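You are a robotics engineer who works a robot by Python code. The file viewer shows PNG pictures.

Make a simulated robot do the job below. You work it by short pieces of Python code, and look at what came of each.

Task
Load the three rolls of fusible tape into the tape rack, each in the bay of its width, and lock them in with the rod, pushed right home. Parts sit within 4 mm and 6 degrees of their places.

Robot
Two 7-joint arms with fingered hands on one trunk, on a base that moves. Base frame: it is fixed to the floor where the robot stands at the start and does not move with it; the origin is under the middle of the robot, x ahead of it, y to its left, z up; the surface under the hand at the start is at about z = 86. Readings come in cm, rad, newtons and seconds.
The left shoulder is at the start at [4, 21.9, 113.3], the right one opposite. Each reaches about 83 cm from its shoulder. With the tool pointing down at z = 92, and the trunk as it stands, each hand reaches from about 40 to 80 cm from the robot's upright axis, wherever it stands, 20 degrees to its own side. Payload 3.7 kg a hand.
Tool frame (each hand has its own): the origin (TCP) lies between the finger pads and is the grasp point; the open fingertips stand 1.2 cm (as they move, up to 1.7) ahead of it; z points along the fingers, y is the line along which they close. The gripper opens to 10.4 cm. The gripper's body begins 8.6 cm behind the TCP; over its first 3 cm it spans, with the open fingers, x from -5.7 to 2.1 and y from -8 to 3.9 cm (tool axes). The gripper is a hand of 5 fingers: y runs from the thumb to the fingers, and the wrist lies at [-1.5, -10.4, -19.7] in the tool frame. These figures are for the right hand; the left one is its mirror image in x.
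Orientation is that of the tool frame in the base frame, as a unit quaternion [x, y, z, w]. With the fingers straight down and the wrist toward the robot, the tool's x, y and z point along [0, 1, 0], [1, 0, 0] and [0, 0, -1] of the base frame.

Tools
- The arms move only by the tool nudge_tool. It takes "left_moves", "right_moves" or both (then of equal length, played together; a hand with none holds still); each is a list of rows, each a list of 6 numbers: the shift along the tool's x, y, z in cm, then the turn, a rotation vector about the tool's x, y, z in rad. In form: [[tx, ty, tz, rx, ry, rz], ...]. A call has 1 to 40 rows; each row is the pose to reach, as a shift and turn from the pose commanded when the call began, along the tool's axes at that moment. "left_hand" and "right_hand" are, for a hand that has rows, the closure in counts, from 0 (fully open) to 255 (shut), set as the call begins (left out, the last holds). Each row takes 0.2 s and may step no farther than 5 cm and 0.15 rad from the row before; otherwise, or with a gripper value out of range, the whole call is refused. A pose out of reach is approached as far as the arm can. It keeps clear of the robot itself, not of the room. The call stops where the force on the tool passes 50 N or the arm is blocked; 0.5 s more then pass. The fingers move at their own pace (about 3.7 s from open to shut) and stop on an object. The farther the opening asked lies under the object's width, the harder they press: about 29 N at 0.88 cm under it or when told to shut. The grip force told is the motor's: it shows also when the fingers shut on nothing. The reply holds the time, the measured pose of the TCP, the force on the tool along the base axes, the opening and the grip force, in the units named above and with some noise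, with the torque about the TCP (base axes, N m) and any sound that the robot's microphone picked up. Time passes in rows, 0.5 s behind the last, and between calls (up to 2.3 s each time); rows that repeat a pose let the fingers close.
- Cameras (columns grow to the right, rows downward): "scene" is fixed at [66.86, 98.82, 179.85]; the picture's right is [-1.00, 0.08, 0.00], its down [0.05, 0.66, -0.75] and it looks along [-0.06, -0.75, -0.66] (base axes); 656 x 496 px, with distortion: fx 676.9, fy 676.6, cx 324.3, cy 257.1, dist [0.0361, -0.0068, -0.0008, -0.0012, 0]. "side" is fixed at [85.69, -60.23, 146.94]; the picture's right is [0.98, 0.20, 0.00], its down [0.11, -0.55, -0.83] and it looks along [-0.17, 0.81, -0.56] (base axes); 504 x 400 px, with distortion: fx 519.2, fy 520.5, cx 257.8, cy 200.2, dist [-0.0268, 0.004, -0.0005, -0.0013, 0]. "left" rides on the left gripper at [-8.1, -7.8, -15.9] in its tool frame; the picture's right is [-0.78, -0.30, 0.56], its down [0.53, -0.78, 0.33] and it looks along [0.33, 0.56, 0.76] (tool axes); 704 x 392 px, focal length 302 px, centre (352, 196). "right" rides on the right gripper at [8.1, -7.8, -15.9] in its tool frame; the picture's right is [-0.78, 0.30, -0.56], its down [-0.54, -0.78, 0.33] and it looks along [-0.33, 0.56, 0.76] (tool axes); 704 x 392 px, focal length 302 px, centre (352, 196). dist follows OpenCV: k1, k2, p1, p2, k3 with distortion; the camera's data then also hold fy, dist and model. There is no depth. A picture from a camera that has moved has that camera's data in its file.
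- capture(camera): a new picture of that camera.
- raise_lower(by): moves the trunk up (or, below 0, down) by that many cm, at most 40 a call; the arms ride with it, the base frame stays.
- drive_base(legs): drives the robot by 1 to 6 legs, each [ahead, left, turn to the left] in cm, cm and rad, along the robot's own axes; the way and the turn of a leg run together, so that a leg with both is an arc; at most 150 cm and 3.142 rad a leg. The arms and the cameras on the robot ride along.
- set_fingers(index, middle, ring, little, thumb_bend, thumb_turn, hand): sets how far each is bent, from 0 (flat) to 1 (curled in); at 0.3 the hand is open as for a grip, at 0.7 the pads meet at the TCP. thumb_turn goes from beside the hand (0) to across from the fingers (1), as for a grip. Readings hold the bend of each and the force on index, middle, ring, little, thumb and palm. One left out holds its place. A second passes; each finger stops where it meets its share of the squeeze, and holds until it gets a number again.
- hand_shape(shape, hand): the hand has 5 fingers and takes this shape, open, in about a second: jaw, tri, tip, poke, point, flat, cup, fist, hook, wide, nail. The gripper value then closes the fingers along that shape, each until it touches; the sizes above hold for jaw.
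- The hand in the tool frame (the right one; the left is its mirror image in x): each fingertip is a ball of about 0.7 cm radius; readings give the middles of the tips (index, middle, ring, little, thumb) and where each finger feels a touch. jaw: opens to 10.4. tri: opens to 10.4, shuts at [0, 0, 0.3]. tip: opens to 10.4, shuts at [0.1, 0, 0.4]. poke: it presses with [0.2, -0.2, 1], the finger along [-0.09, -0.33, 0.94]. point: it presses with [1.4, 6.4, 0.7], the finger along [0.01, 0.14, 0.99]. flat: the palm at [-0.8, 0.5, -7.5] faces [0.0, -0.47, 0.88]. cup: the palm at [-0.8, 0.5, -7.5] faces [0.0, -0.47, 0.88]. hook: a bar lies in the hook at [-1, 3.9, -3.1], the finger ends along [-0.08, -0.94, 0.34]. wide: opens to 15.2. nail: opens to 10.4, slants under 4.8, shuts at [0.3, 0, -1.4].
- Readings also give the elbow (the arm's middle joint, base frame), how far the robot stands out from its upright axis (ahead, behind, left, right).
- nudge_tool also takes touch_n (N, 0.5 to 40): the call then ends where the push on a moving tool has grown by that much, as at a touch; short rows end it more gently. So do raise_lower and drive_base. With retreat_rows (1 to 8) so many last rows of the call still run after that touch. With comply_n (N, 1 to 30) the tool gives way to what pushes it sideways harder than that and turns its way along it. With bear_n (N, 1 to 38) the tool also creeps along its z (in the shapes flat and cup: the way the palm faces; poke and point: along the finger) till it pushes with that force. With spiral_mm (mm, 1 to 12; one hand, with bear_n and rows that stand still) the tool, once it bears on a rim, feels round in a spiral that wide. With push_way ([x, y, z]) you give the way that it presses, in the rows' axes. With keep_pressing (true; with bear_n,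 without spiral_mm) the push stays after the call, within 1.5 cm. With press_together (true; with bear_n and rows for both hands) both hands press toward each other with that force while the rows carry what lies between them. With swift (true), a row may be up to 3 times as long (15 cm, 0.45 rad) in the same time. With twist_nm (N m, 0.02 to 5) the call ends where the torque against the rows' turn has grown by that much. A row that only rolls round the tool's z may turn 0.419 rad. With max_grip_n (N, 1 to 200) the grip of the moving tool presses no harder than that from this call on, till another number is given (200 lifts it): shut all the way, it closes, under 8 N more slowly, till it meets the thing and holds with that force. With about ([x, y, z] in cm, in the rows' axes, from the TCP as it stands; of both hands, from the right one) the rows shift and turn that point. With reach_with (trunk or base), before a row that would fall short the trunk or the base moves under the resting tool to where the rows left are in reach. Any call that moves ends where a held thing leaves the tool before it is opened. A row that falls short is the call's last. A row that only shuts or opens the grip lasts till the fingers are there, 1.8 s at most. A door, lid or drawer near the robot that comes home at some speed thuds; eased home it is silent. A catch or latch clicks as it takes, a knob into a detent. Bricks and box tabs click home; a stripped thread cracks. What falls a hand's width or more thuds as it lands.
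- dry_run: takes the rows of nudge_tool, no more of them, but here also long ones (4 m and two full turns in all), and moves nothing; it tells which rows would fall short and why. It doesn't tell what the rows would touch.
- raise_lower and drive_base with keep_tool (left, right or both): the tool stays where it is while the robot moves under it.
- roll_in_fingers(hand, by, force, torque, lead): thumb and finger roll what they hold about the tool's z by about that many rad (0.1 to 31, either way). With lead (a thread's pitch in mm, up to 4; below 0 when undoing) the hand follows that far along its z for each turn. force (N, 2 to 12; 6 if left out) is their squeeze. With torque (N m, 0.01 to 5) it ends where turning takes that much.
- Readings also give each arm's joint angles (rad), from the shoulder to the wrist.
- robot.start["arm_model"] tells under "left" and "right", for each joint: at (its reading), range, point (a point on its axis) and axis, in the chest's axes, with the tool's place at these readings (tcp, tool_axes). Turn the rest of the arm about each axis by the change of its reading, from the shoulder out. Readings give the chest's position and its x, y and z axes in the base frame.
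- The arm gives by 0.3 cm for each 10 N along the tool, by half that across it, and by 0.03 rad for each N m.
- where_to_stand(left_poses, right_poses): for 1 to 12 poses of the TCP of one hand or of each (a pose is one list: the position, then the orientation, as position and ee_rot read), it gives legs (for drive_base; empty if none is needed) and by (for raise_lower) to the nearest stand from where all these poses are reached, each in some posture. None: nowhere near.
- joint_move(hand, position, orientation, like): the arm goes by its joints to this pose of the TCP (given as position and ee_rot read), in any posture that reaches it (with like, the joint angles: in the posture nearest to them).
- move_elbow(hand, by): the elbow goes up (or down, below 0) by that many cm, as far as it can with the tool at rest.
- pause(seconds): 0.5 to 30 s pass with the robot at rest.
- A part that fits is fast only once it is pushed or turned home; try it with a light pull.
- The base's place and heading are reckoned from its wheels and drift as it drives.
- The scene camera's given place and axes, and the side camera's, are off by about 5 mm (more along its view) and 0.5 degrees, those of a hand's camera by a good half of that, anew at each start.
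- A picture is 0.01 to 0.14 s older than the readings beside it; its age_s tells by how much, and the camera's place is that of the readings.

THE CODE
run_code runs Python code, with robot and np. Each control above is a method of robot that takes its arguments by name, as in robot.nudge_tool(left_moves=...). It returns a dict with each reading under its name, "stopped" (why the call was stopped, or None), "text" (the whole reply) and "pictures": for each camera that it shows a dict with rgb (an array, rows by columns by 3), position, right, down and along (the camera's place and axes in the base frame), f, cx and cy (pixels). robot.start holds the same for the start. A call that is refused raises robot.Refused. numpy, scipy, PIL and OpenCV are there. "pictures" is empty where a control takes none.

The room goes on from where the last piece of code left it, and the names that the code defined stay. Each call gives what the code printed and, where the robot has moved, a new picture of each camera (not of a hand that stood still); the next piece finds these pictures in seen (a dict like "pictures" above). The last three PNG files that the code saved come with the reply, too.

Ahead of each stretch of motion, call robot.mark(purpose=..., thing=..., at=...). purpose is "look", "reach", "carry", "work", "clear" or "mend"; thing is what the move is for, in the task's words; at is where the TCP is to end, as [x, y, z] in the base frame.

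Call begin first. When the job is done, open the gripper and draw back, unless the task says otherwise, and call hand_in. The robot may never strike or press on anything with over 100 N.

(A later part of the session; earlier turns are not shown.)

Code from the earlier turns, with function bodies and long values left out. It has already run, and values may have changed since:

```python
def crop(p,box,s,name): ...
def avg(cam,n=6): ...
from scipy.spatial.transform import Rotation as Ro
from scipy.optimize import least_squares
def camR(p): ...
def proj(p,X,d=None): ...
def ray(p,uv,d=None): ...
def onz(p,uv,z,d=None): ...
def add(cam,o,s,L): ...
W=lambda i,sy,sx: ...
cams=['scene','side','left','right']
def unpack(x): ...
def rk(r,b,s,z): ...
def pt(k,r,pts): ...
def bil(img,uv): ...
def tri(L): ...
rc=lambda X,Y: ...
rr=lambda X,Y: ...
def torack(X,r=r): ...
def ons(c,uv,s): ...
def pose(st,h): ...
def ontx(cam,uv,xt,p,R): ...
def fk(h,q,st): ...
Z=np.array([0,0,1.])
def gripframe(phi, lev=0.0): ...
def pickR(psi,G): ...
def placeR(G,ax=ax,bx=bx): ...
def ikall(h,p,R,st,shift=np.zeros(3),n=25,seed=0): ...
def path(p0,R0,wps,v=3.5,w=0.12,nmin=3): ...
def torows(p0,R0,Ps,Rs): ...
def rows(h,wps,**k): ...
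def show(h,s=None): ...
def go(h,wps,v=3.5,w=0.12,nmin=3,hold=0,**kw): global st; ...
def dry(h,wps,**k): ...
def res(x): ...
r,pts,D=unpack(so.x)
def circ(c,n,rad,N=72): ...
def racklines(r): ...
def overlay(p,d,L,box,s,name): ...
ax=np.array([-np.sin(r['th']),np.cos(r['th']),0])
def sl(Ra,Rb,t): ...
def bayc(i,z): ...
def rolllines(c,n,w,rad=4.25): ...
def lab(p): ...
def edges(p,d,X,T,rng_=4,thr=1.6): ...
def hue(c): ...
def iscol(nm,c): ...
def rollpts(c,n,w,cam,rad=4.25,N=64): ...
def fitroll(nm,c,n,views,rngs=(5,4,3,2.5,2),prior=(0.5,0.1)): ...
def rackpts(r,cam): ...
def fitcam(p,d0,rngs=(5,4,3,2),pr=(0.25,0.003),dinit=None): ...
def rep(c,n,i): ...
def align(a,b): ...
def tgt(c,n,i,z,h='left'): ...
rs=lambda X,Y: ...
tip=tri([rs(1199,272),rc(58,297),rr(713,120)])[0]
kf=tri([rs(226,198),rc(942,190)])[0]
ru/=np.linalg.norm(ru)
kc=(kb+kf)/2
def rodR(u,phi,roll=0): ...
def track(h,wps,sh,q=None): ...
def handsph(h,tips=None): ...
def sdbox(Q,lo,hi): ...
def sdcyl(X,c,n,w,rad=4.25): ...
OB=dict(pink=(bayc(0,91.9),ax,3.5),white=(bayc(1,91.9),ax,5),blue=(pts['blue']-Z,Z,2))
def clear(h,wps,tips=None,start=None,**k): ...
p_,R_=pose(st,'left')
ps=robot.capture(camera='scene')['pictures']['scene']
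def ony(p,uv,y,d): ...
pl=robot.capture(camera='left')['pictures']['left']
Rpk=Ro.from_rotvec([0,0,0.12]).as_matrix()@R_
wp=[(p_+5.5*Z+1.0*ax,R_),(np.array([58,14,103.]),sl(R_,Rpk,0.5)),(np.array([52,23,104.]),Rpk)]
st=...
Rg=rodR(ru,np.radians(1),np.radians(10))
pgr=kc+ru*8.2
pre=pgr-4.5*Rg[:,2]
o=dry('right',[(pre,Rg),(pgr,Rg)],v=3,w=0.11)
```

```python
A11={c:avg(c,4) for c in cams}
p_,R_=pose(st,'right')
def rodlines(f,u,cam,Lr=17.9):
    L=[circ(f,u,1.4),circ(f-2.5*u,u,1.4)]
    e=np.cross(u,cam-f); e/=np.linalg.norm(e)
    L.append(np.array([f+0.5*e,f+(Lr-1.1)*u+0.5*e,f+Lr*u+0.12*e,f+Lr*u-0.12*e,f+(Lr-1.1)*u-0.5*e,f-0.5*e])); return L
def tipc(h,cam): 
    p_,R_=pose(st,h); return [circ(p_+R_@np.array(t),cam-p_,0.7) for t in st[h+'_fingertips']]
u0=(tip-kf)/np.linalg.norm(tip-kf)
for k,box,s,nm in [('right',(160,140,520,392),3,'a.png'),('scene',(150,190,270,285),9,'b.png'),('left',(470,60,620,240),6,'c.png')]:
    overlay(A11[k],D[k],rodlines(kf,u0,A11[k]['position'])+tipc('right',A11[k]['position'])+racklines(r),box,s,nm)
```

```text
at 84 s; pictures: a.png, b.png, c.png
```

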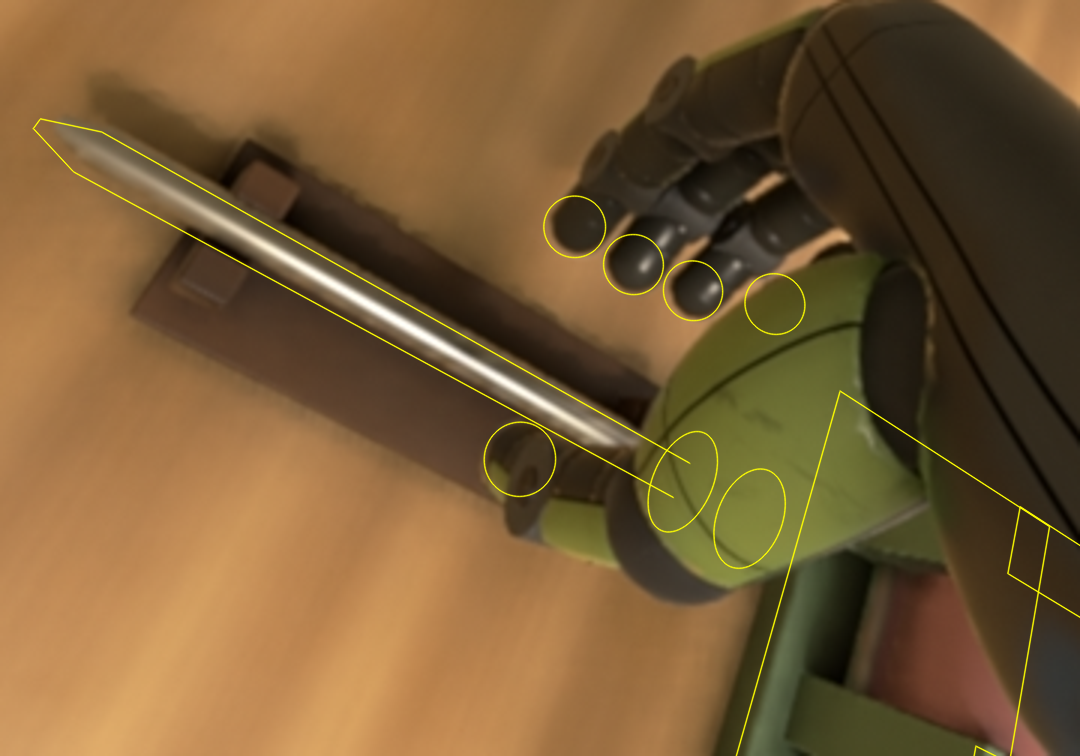

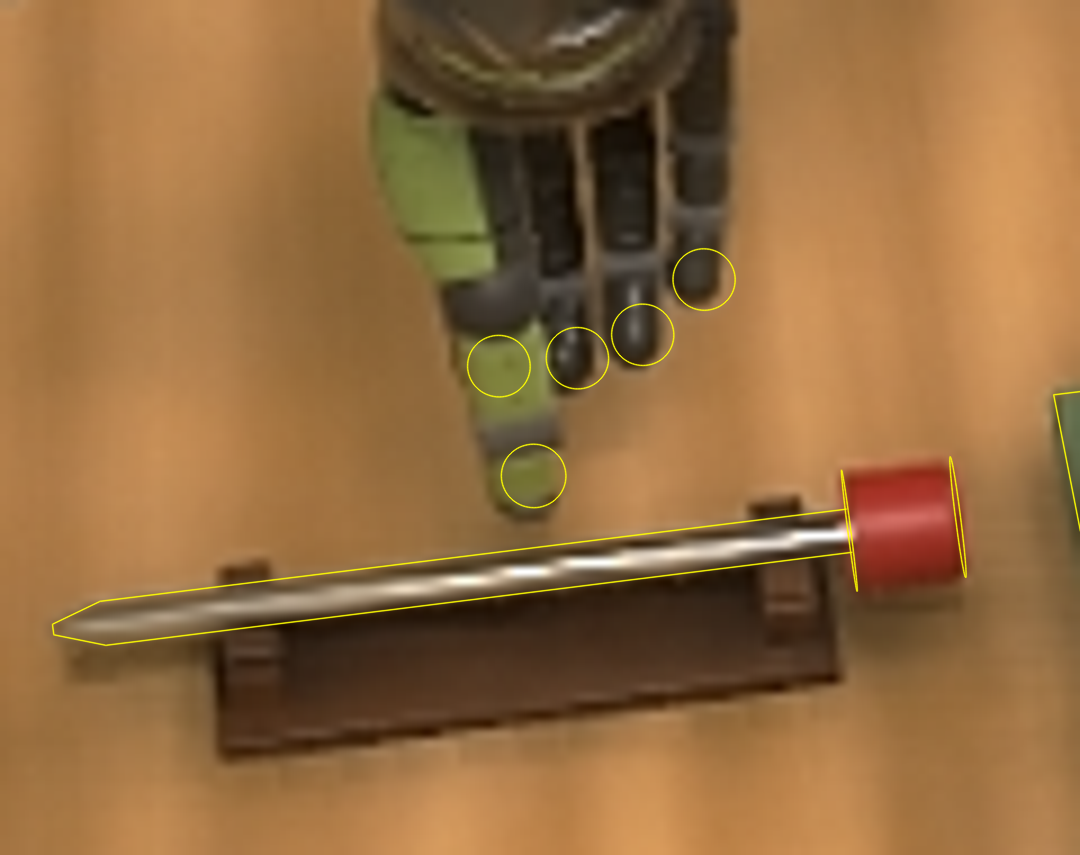

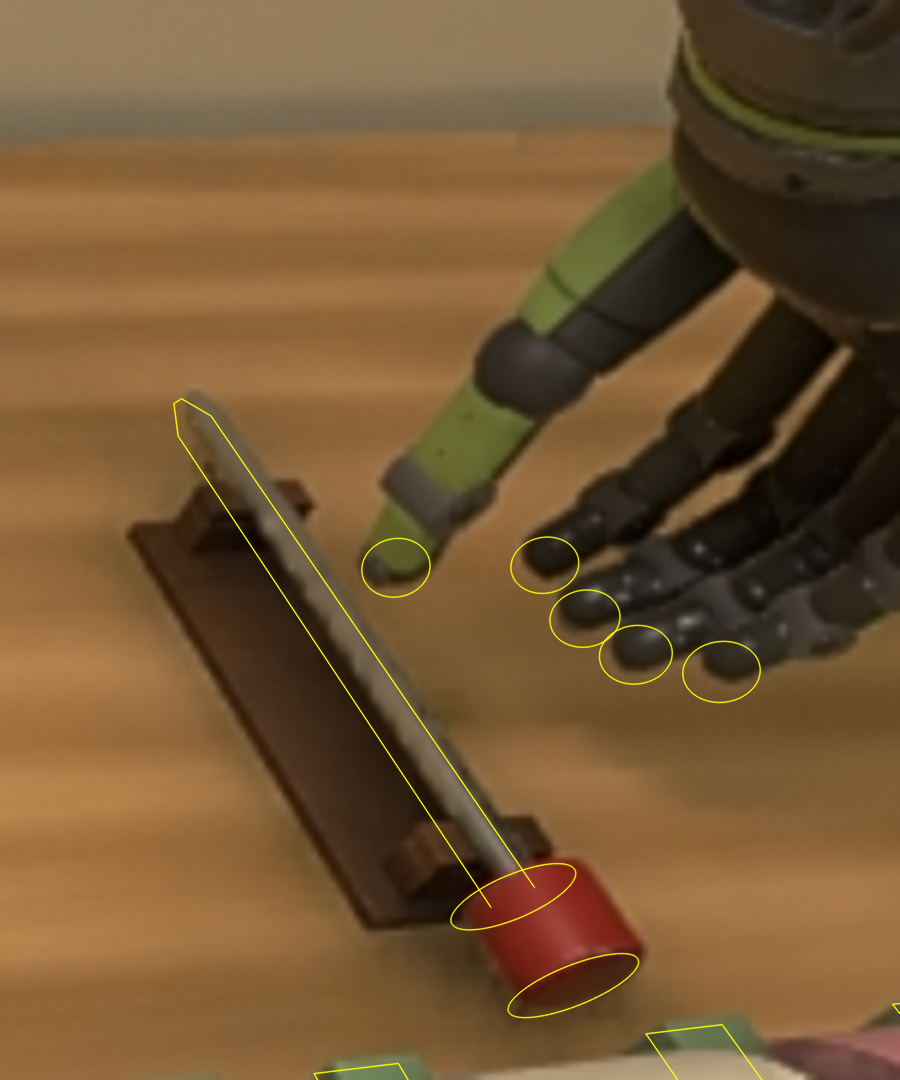

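```python
Rg=rodR(ru,np.radians(-0.5),np.radians(10))
pgr=kf+u0*6.85-0.27*Rg[:,2]
robot.mark(purpose='reach',thing='rod',at=list(pgr))
go('right',[(pgr,Rg)],v=1.2)
p_,R_=pose(st,'right'); print('rod in tool',R_.T@(kf+u0*6.85-p_),st['right_finger forces'],st['right_wrist_force'])
pr_=robot.capture(camera='right')['pictures']['right']
overlay(pr_,D['right'],rodlines(kf,u0,pr_['position'])+tipc('right',pr_['position']),(100,100,460,352),3,'a.png')
```

```text
rows 6 err [-0.039  0.035  0.308] [ 0.006 -0.001 -0.005] stopped None
rod in tool [0.037 0.095 0.566] [0.0, 0.0, 0.0, 0.0, 0.1, 0.0] [0.8, -0.4, 0.7]
at 86 s; pictures: scene, right, side, a.png
```

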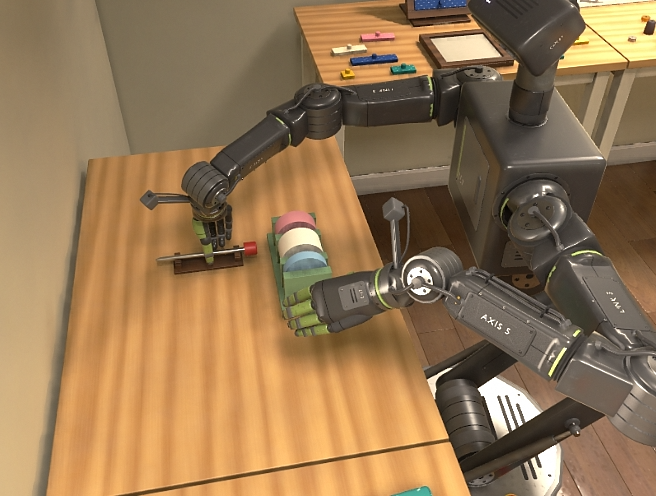

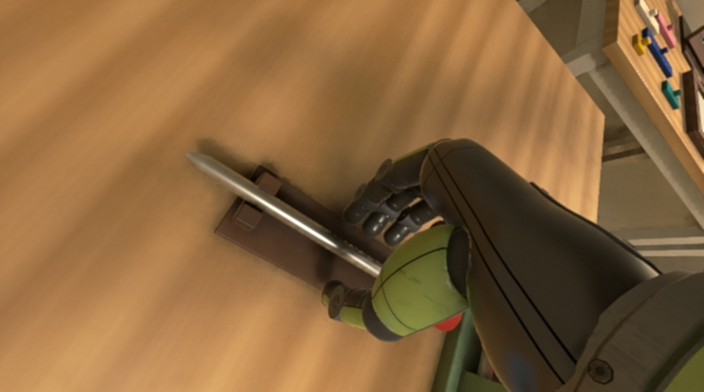

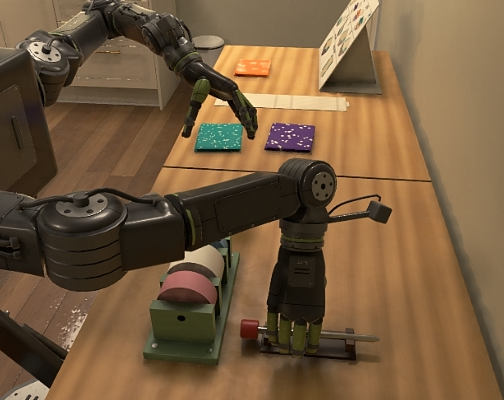

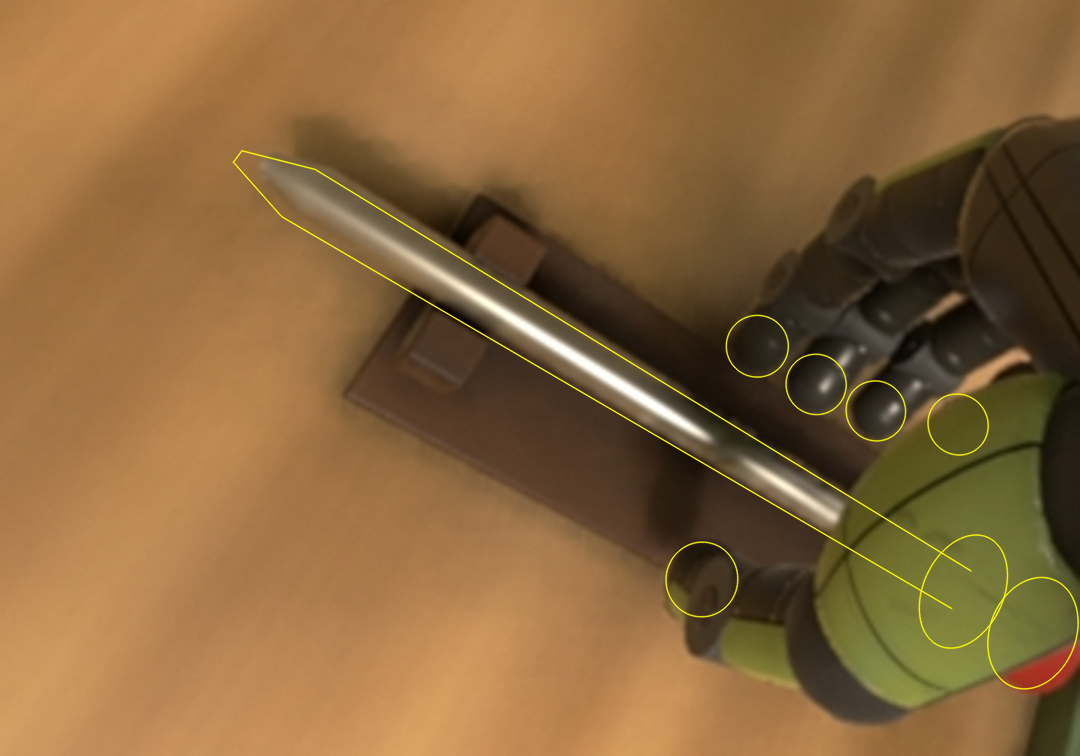

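```python
print(pr_['position'],p_+R_@np.array([8.1,-7.8,-15.9]))
st=robot.nudge_tool(right_moves=[[0,0.05,0.3,0,0,0]]*8,right_hand=255,max_grip_n=22)
show('right'); p_,R_=pose(st,'right'); print('rod in tool',R_.T@(kf+u0*6.85-p_))
pr_=robot.capture(camera='right')['pictures']['right']
overlay(pr_,D['right'],rodlines(kf,u0,pr_['position'])+tipc('right',pr_['position']),(100,100,460,352),3,'a.png')
```

```text
[ 89.6   -1.5  105.76] [ 89.52   -1.561 105.767]
t 90.4 stopped None
  right_position [82.03, -7.22, 88.4]
  right_ee_rot [0.995, 0.05, -0.008, -0.09]
  right_wrist_force [0.1, -0.5, 0.2]
  right_mean force [0.3, 0.01, 0.23]
  right_moment [-0.04, 0.04, 0.02]
  right_gripper_width 0.26
  right_finger_force 21.9
  right_shape jaw
  right_bend [0.69, 0.69, 0.7, 0.71, 0.68, 1.0]
  right_finger forces [8.4, 6.2, 0.3, 0.1, 14.7, 0.0]
  right_fingertips [[0.59, 0.77, 0.41], [-1.24, 0.79, 0.53], [-2.77, 0.9, -0.06], [-4.26, 0.36, -1.18], [0.01, -1.03, 0.25]]
  right_touch [[0.65, 0.47, 0.31], [-1.26, 0.31, 0.27], [-2.63, 0.32, 0.0], None, [0.08, -0.65, 0.23]]
  right_joint angles [1.536, 0.021, -1.646, 0.838, -1.897, 1.798, -0.885]
  right_elbow [58.42, -20.51, 112.03]
  right joints allow a turn about the tool's z of [0.349, -2.094]
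  trunk travel left (down, up) [-37.1, 10.0]
  robot x, y, heading [22.92, -0.35, -0.003]
  chest position [22.7, 0.14, 113.25]
rod in tool [-0.161 -0.032  0.204]
at 91 s; pictures: scene, right, side, a.png
```

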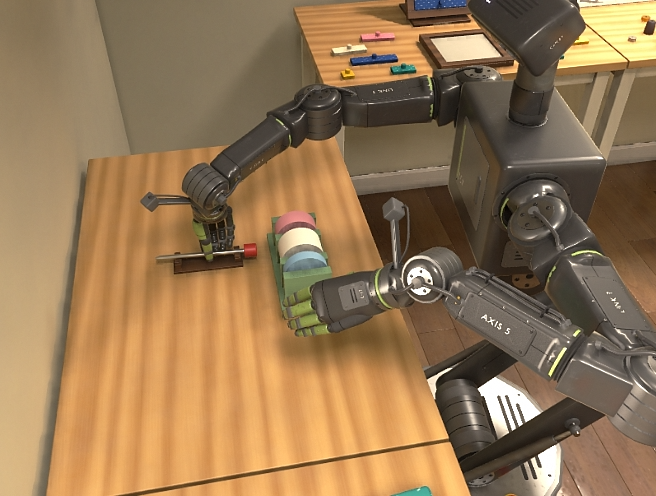

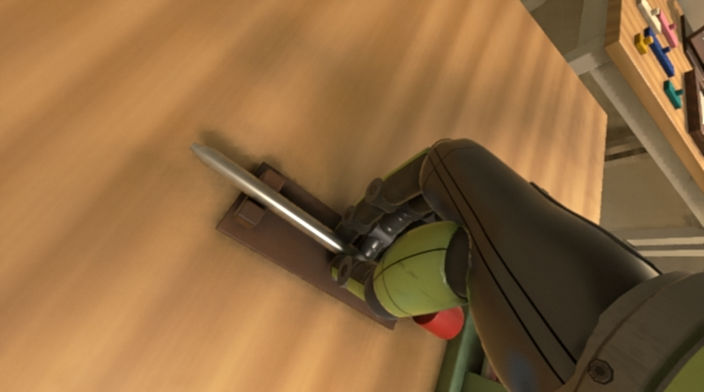

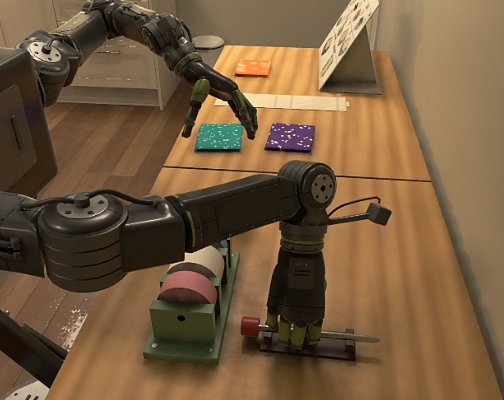

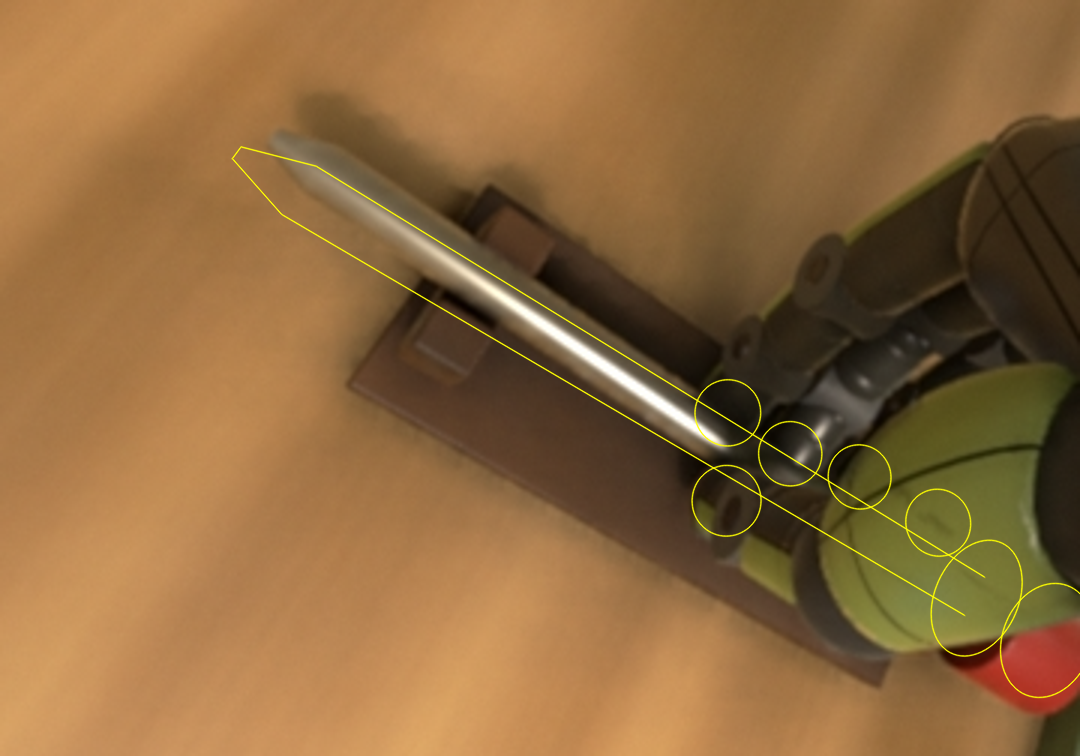

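```python
A12={c:avg(c,4) for c in cams}
def rodpts(f,u,cam,ra=0.45,rk_=1.38,Lr=17.7):
    X=[];T=[];K=[]
    q=cam-f; q=q-(q@u)*u; dd=np.linalg.norm(q); q/=dd
    for rad,ss,k in[(ra,np.arange(0.4,Lr-1.5,0.25),0),(rk_,np.arange(-2.1,-0.3,0.15),1)]:
        ca=rad/dd
        for sg in(1,-1):
            e=ca*q+sg*np.sqrt(1-ca*ca)*np.cross(u,q); X.append(f+rad*e+np.outer(ss,u)); T.append(np.tile(u,(len(ss),1))); K+=[k]*len(ss)
    a=np.linspace(-1.0,1.0,9); v=np.cross(u,q)
    for s_,sg in[(0,1),(-2.5,-1)]:
        cc=f+s_*u; facing=sg*u@(cam-cc)>0
        e=np.outer(np.cos(a),-q if facing else q)+np.outer(np.sin(a),v); X.append(cc+(rk_-0.08)*e); T.append(np.cross(u,e)); K+=[1]*9
    return np.vstack(X),np.vstack(T),np.array(K)
def isred(c):
    h,ch=hue(c); return (h>15)&(h<48)&(c[...,1]>27)
def fitrod(f,u,views,rngs=(4,3,2,1.5),prior=(0.5,0.08),ra=0.45,fitra=False):
    x=np.r_[np.zeros(6),ra]; g=lambda x:(f+7*u+x[:3]-7*Ro.from_rotvec(x[3:6]).apply(u),Ro.from_rotvec(x[3:6]).apply(u))
    for rg in rngs:
        M=[]
        for p,d,ranges,knob in views:
            X,T,K=rodpts(*g(x),p['position'],x[6]); s_=(X-g(x)[0])@g(x)[1]
            wpx=p['f']*0.9/np.linalg.norm(f+7*u-p['position'])
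            q,nn,ok,a,b=edges(p,d,X,T,min(rg,wpx*0.4))
            inr=np.zeros(len(X),bool)
            for lo,hi in ranges: inr|=(s_>lo)&(s_<hi)
            ok&=np.where(K==0,inr,(isred(a)|isred(b))&knob); M.append((q,nn,ok))
        def rs_(x):
            e=[(((proj(v[0],rodpts(*g(x),v[0]['position'],x[6])[0],v[1])-q)*nn).sum(1))[ok]/0.4 for v,(q,nn,ok) in zip(views,M)]
            return np.r_[np.concatenate(e),x[:3]/prior[0],x[3:6]/prior[1],(x[6]-ra)/(0.1 if fitra else 0.001)]
        s=least_squares(rs_,x,loss='cauchy'); x=s.x
    print('n',[int(m[2].sum()) for m in M],'med %.2f ra %.3f'%(np.median(np.abs(s.fun))*0.4,x[6]))
    return g(x)
dL=fitcam(A12['left'],D['left'],rngs=(6,5,4,3,2))
kn=tri([ray(A12['scene'],(250.5,250),D['scene']),ray(A12['side'],(250.3,326.5),D['side'])]); tp=tri([ray(A12['scene'],(155.8,259.5),D['scene']),ray(A12['side'],(380,340),D['side']),ray(A12['right'],(190,144),D['right'])]); print(kn,tp)
u1=(tp[0]-kn[0]); print(np.linalg.norm(u1)-1.25); u1/=np.linalg.norm(u1); f1=kn[0]+1.25*u1
views=[(A12['right'],D['right'],[(8.5,17)],True),(A12['scene'],D['scene'],[(0,2),(9,17)],True),(A12['side'],D['side'],[(0,1.5),(9,17)],True),(A12['left'],dL,[(0,2),(9,17)],True)]
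f1,u1=fitrod(f1,u1,views,fitra=True); print(f1,u1)
ft=R_.T@(f1-p_); ut=R_.T@u1; print(ft,ut,ft+7*ut)
for k,d,box,s,nm in [('right',D['right'],(140,110,500,362),3,'a.png'),('scene',D['scene'],(150,190,270,285),9,'b.png'),('left',dL,(470,90,620,240),6,'c.png')]:
    overlay(A12[k],d,rodlines(f1,u1,A12[k]['position'],17.7)+racklines(r),box,s,nm)
```

```text
cam n 363 med 0.2588484648549575 shift [-0.1    0.104 -0.37 ] rot [-0.     0.001  0.002]
(array([73.754, -7.499, 88.169]), [np.float64(0.04), np.float64(0.04)]) (array([92.819, -6.397, 88.235]), [np.float64(0.21), np.float64(0.12), np.float64(0.24)])
17.847144884194893
n [6, 96, 74, 83] med 0.25 ra 0.378
[75.055 -7.355 88.142] [0.999 0.037 0.011]
[-6.952 -0.505  0.404] [ 0.998  0.059 -0.029] [ 0.033 -0.089  0.203]
at 96 s; pictures: a.png, b.png, c.png
```

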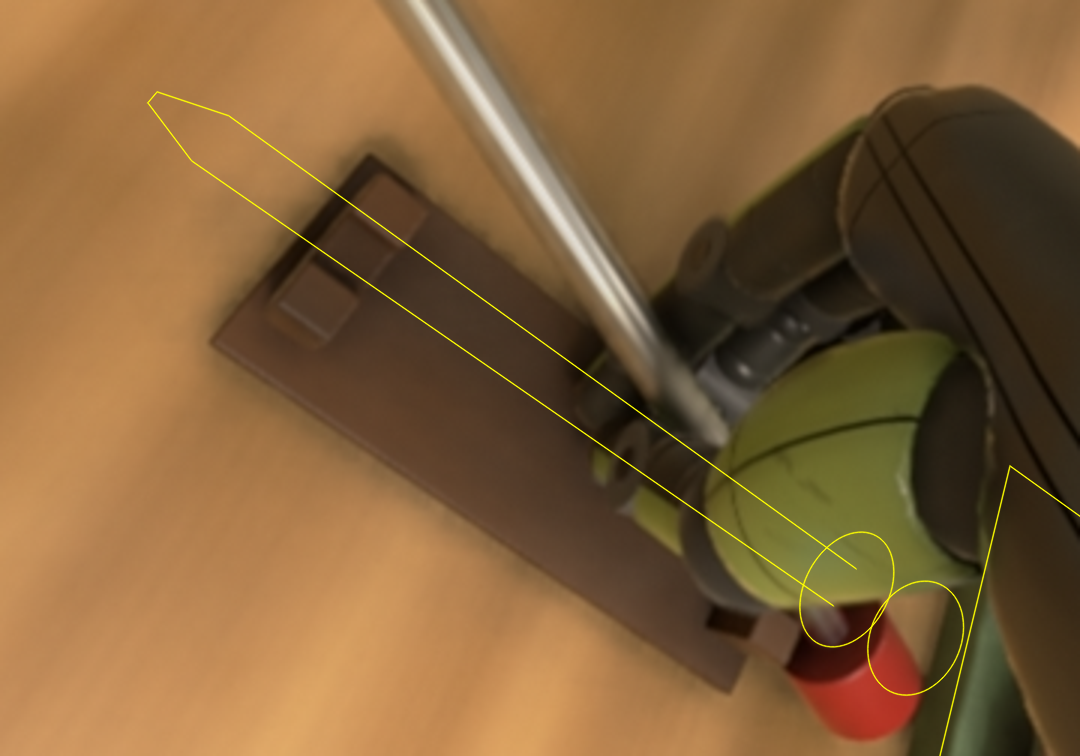

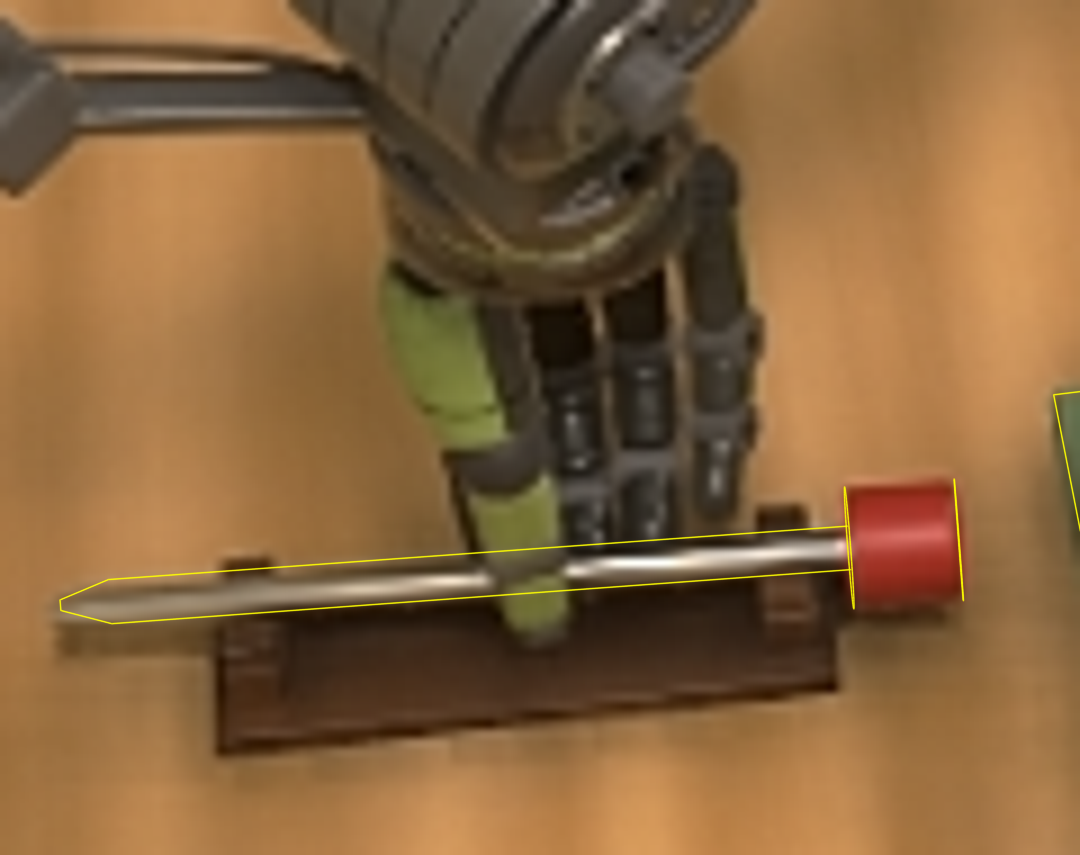

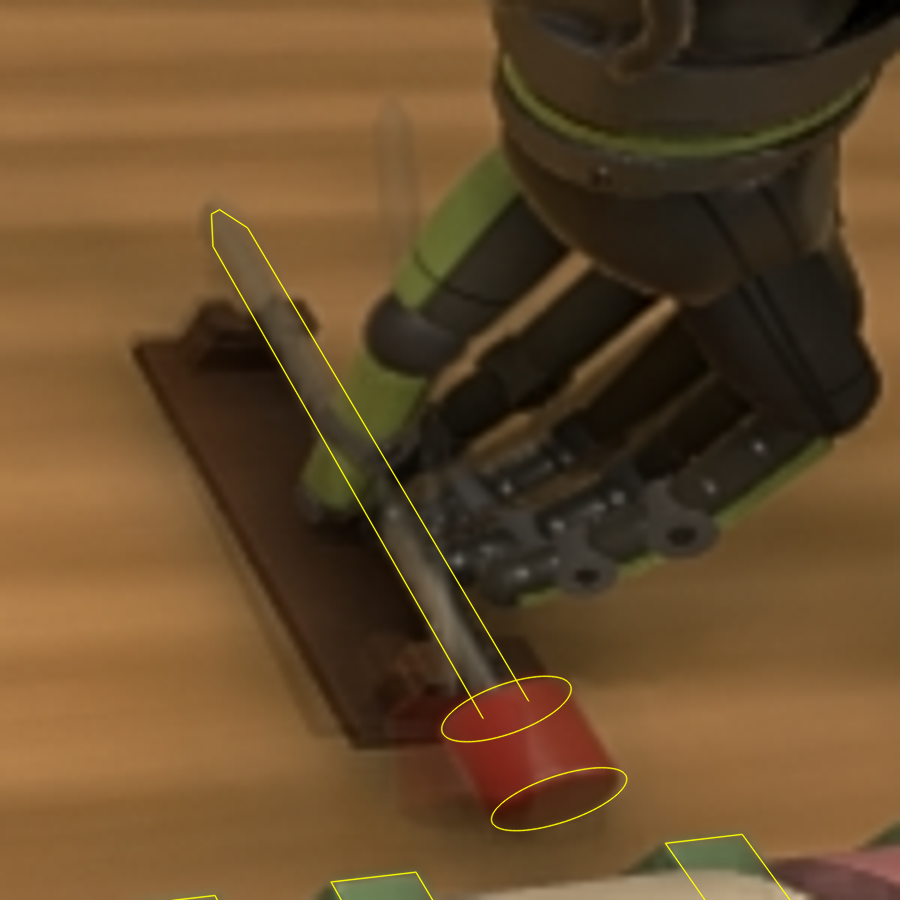

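```python
st=robot.pause(seconds=0.5); show('right')
A13={c:avg(c,1) for c in cams}
crop(A13['right'],(140,0,520,392),3,'a.png'); crop(A13['scene'],(140,190,280,295),8,'b.png'); crop(A13['left'],(470,90,620,240),6,'c.png')
```

```text
t 98.8 stopped None
  right_position [82.03, -7.22, 88.4]
  right_ee_rot [0.995, 0.05, -0.008, -0.09]
  right_wrist_force [-1.0, 0.2, 0.5]
  right_mean force [-0.18, -0.08, -0.06]
  right_moment [-0.06, -0.02, 0.0]
  right_gripper_width 0.01
  right_finger_force 10.0
  right_shape jaw
  right_bend [0.71, 0.71, 0.71, 0.72, 0.71, 1.0]
  right_finger forces [0.5, 0.0, 0.0, 0.0, 0.0, 0.0]
  right_fingertips [[0.53, 0.44, 0.27], [-1.02, 0.19, 0.31], [-2.71, 0.58, 0.0], [-4.21, 0.11, -1.23], [-0.11, -0.44, 0.11]]
  right_touch [[0.76, 0.68, -1.81], None, None, None, None]
  right_joint angles [1.536, 0.021, -1.646, 0.838, -1.897, 1.798, -0.885]
  right_elbow [58.42, -20.51, 112.03]
  trunk travel left (down, up) [-37.1, 10.0]
  robot x, y, heading [22.92, -0.35, -0.003]
  chest position [22.7, 0.14, 113.25]
at 100 s; pictures: scene, side, a.png, b.png, c.png
```

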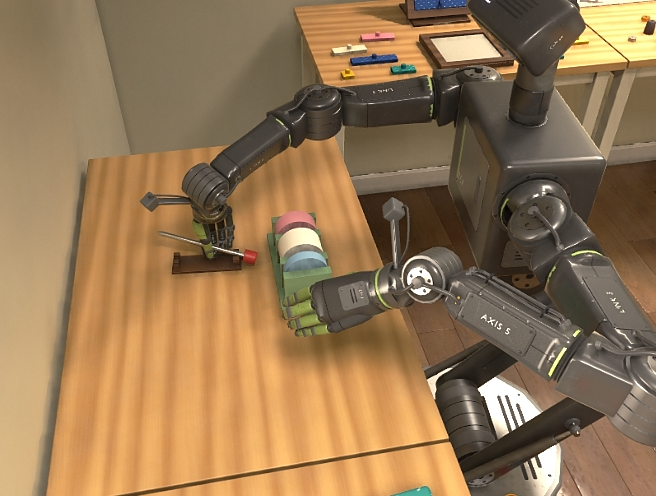

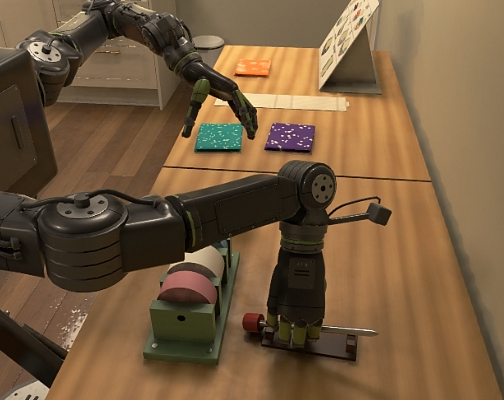

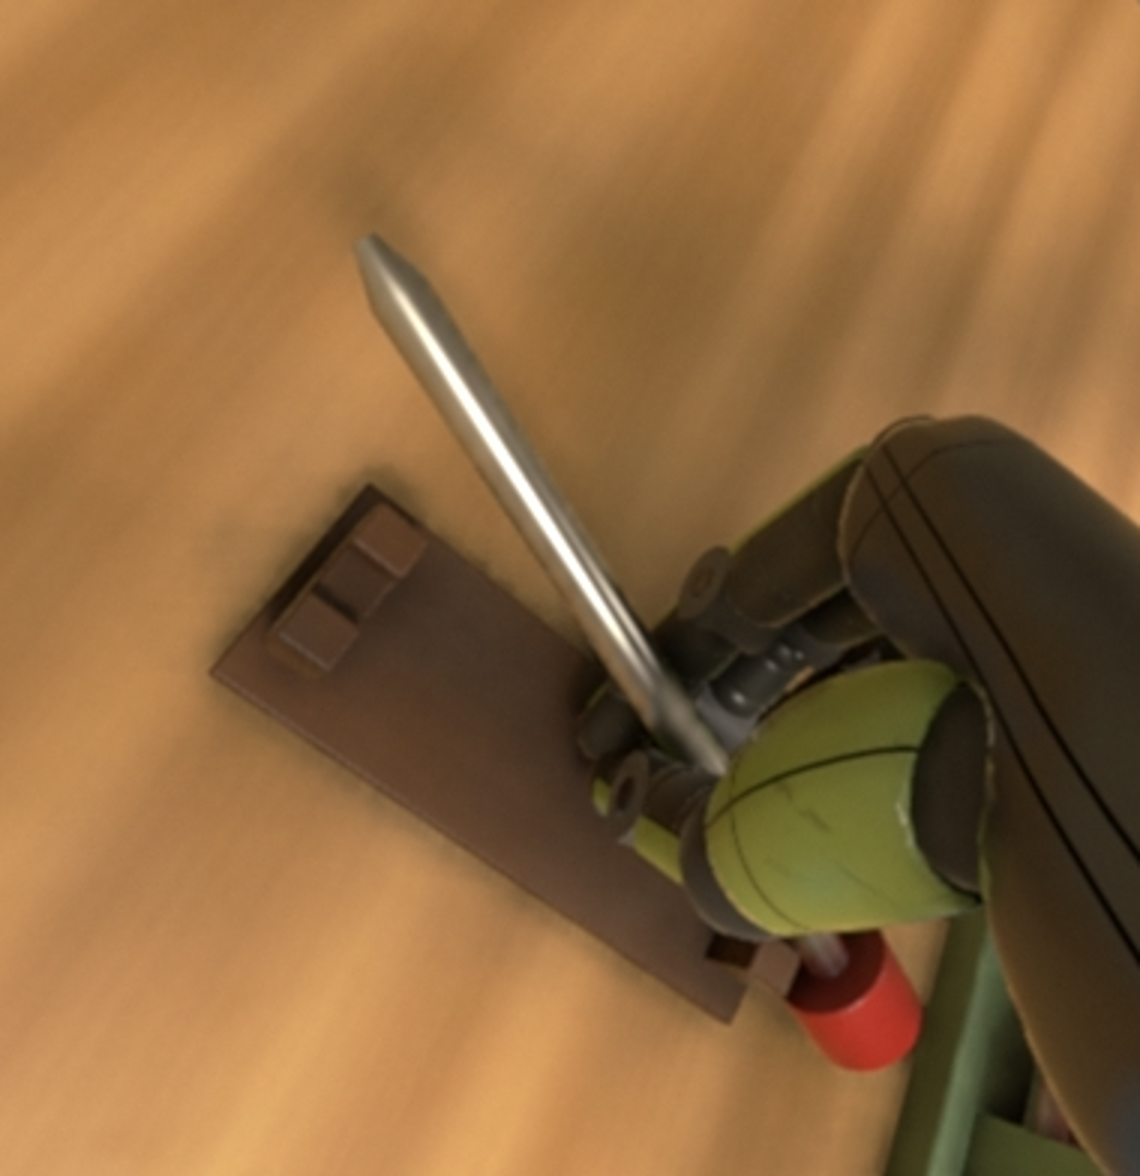

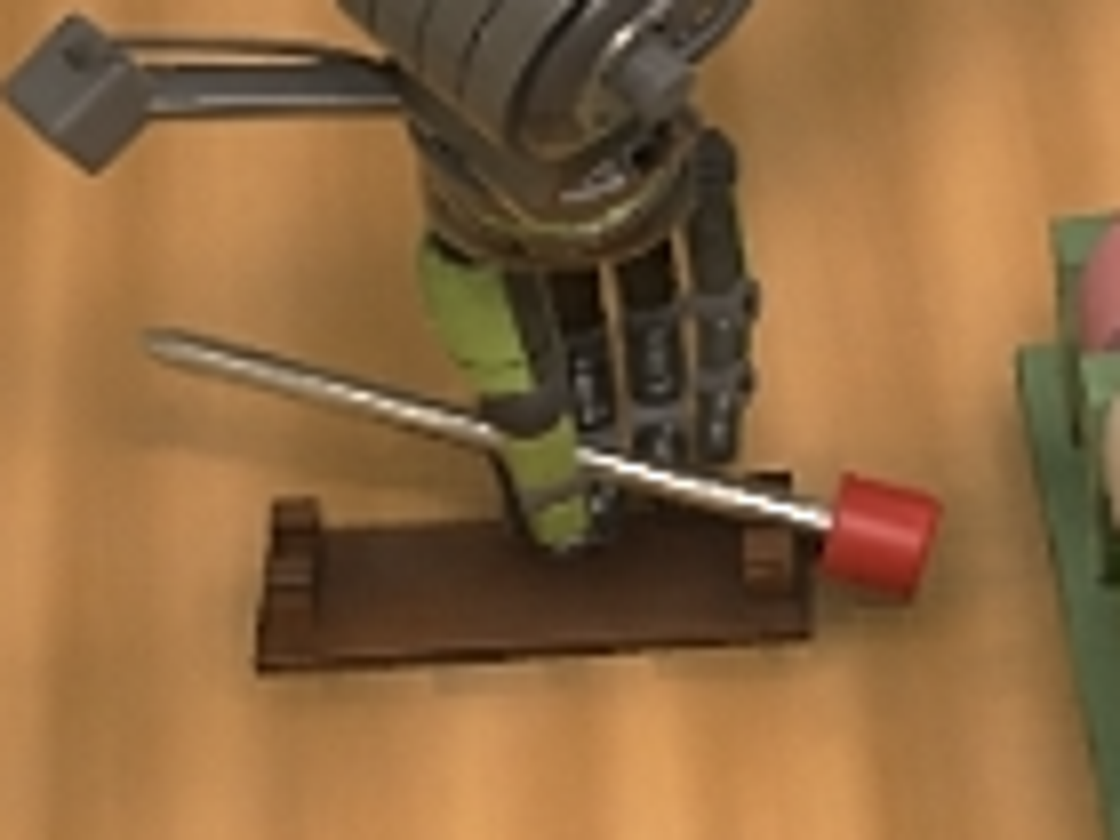

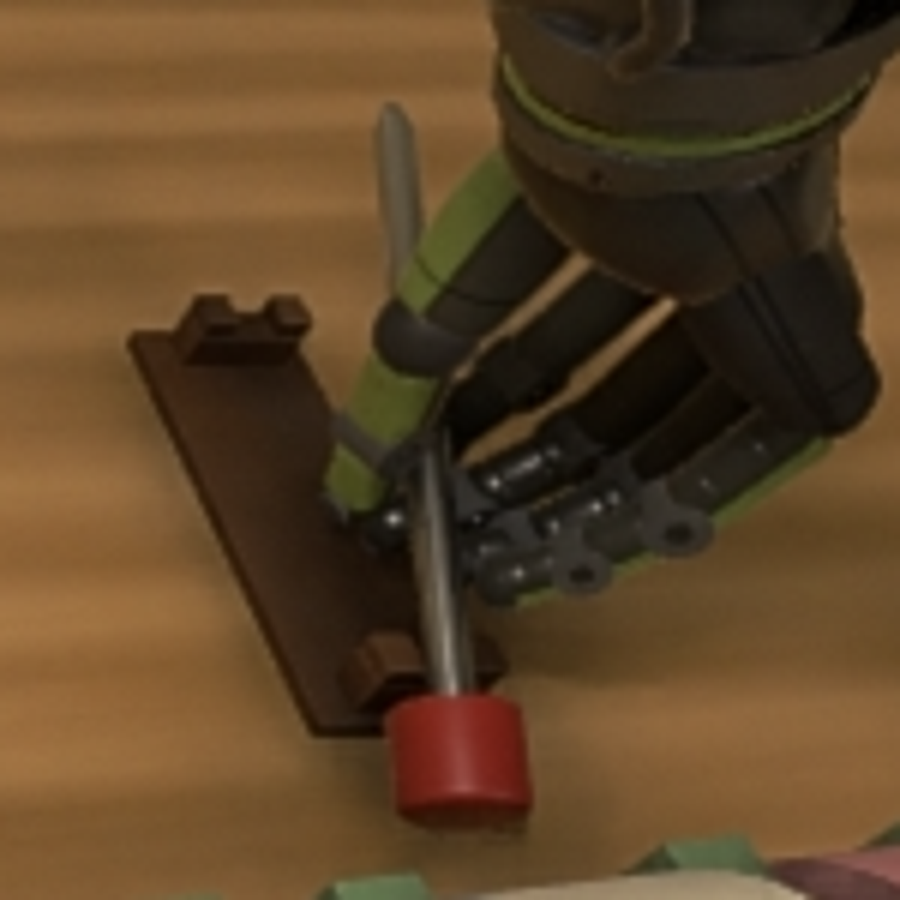

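```python
a=lambda X,Y:ray(A13['right'],(140+X/3,Y/3),D['right'])
b=lambda X,Y:ray(A13['scene'],(140+X/8,190+Y/8),D['scene'])
l=lambda X,Y:ray(A13['left'],(470+X/6,90+Y/6),dL)
p_,R_=pose(st,'right')
M={'tip':tri([a(366,240),b(142,341),l(391,104)]),'front':tri([a(832,968),b(835,526)]),'kc':tri([a(856,1000),b(882,537),l(459,757)]),
'far+':tri([a(317,630),b(290,572),l(211,305)]),'far-':tri([a(388,540),b(296,510),l(288,303)]),'near+':tri([a(775,965),b(765,545),l(396,655)])}
for k,v in M.items(): print(k,v,R_.T@(v[0]-p_))
for X,Y in [(257,668),(812,634)]: print(onz(A13['scene'],(140+X/8,190+Y/8),86.0,D['scene']))
for X,Y in [(209,670),(371,485),(729,1022)]: print(onz(A13['right'],(140+X/3,Y/3),86.2,D['right']))
print(p_+np.array(st['right_fingertips'])@R_.T)
crop(A13['side'],(230,290,390,375),7,'a.png')
```

```text
tip (array([91.906, -9.273, 92.816]), [np.float64(0.29), np.float64(0.2), np.float64(0.11)]) [ 9.587  2.183 -4.955]
front (array([74.973, -6.12 , 88.071]), [np.float64(0.16), np.float64(0.16)]) [-6.908 -1.709  0.696]
kc (array([73.842, -5.837, 87.88 ]), [np.float64(0.21), np.float64(0.16), np.float64(0.07)]) [-8.003 -2.062  0.962]
far+ (array([88.702, -5.317, 88.215]), [np.float64(0.31), np.float64(0.1), np.float64(0.23)]) [ 6.831 -1.175  0.355]
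far- (array([88.683, -7.451, 88.423]), [np.float64(0.26), np.float64(0.1), np.float64(0.17)]) [ 6.595  0.874 -0.23 ]
near+ (array([76.666, -5.331, 88.222]), [np.float64(0.24), np.float64(0.18), np.float64(0.08)]) [-5.145 -2.343  0.645]
[89.789 -4.082 86.   ]
[75.793 -4.144 86.   ]
[89.475 -4.241 86.2  ]
[89.365 -9.218 86.2  ]
[75.409 -4.246 86.2  ]
[[82.594 -7.549 88.052]
 [81.026 -7.454 88.068]
 [79.391 -8.061 88.314]
 [77.883 -7.971 89.619]
 [81.875 -6.781 88.372]]
at 100 s; pictures: a.png
```

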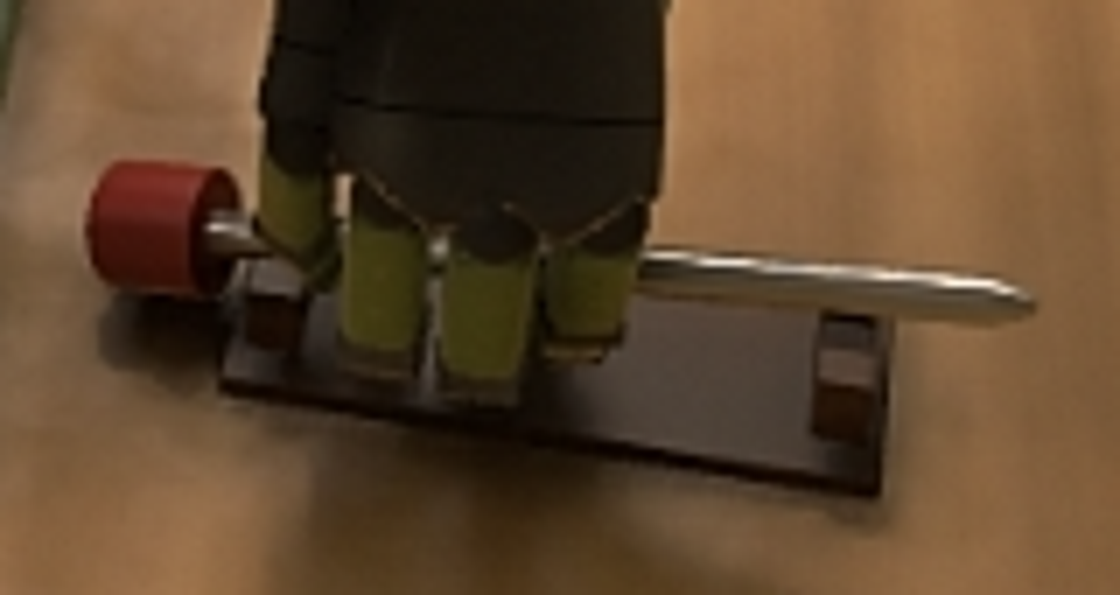

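```python
p_,R_=pose(st,'right')
robot.mark(purpose='mend',thing='rod',at=list(p_+np.array([0,0.8,0])))
go('right',[(p_+np.array([0,0.8,0]),R_)],v=0.3)
show('right')
```

```text
rows 5 err [-0.16 -0.09 -0.17] [0. 0. 0.] stopped None
t 101.8 stopped None
  right_position [81.87, -6.51, 88.23]
  right_ee_rot [0.995, 0.05, -0.008, -0.09]
  right_wrist_force [0.1, 0.1, 0.1]
  right_moment [0.0, 0.05, 0.06]
  right_gripper_width 0.01
  right_finger_force 16.4
  right_shape jaw
  right_bend [0.71, 0.71, 0.71, 0.72, 0.71, 1.0]
  right_finger forces [0.3, 0.1, 0.9, 0.7, 0.0, 0.1]
  right_fingertips [[0.45, 0.43, 0.29], [-1.07, 0.22, 0.27], [-2.67, 0.51, -0.01], [-4.28, 0.18, -1.15], [-0.11, -0.44, 0.11]]
  right_touch [None, None, [-2.78, 0.1, -0.35], [-4.07, -0.16, -0.81], None]
  right_joint angles [1.534, -0.005, -1.646, 0.81, -1.897, 1.796, -0.888]
  right_elbow [58.23, -19.9, 111.88]
  right joints allow a turn about the tool's z of [0.175, -2.094]
  trunk travel left (down, up) [-37.1, 10.0]
  robot x, y, heading [22.92, -0.35, -0.003]
  chest position [22.7, 0.13, 113.25]
at 102 s; pictures: scene, right, side
```

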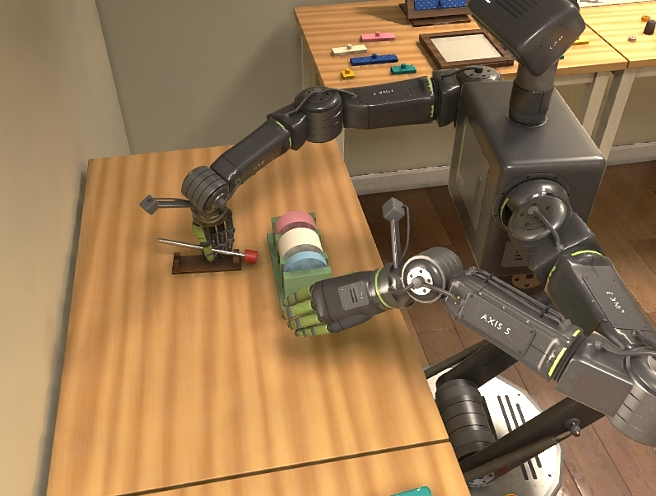

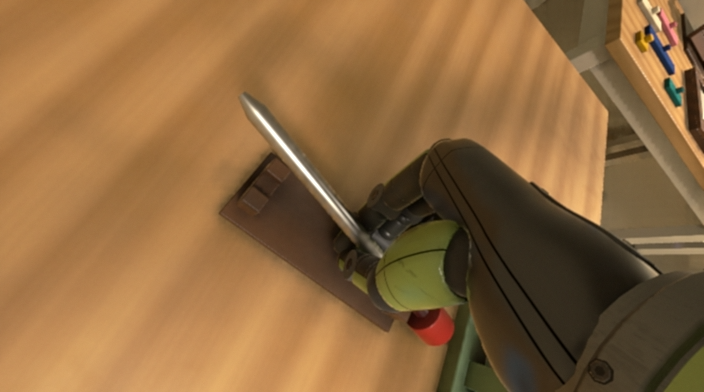

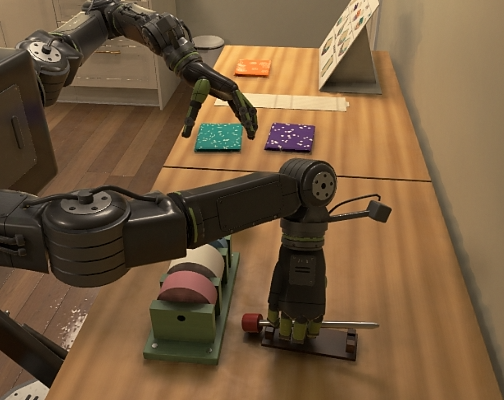

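```python
A14=dict(seen); A14['left']=robot.capture(camera='left')['pictures']['left']
crop(A14['side'],(230,290,390,375),7,'a.png'); crop(A14['scene'],(140,190,280,295),8,'b.png'); crop(A14['left'],(470,90,620,240),6,'c.png')
print(tri([ray(A14['right'],(242,93),D['right']),ray(A14['scene'],(157,240),D['scene']),ray(A14['side'],(380.5,325.5),D['side'])]))
print(tri([ray(A14['scene'],(251.3,256.3),D['scene']),ray(A14['side'],(252,322.5),D['side'])]))
```

```text
(array([92.122, -7.505, 92.373]), [np.float64(0.25), np.float64(0.14), np.float64(0.24)])
(array([73.676, -6.152, 87.604]), [np.float64(0.0), np.float64(0.0)])
at 104 s; pictures: a.png, b.png, c.png
```

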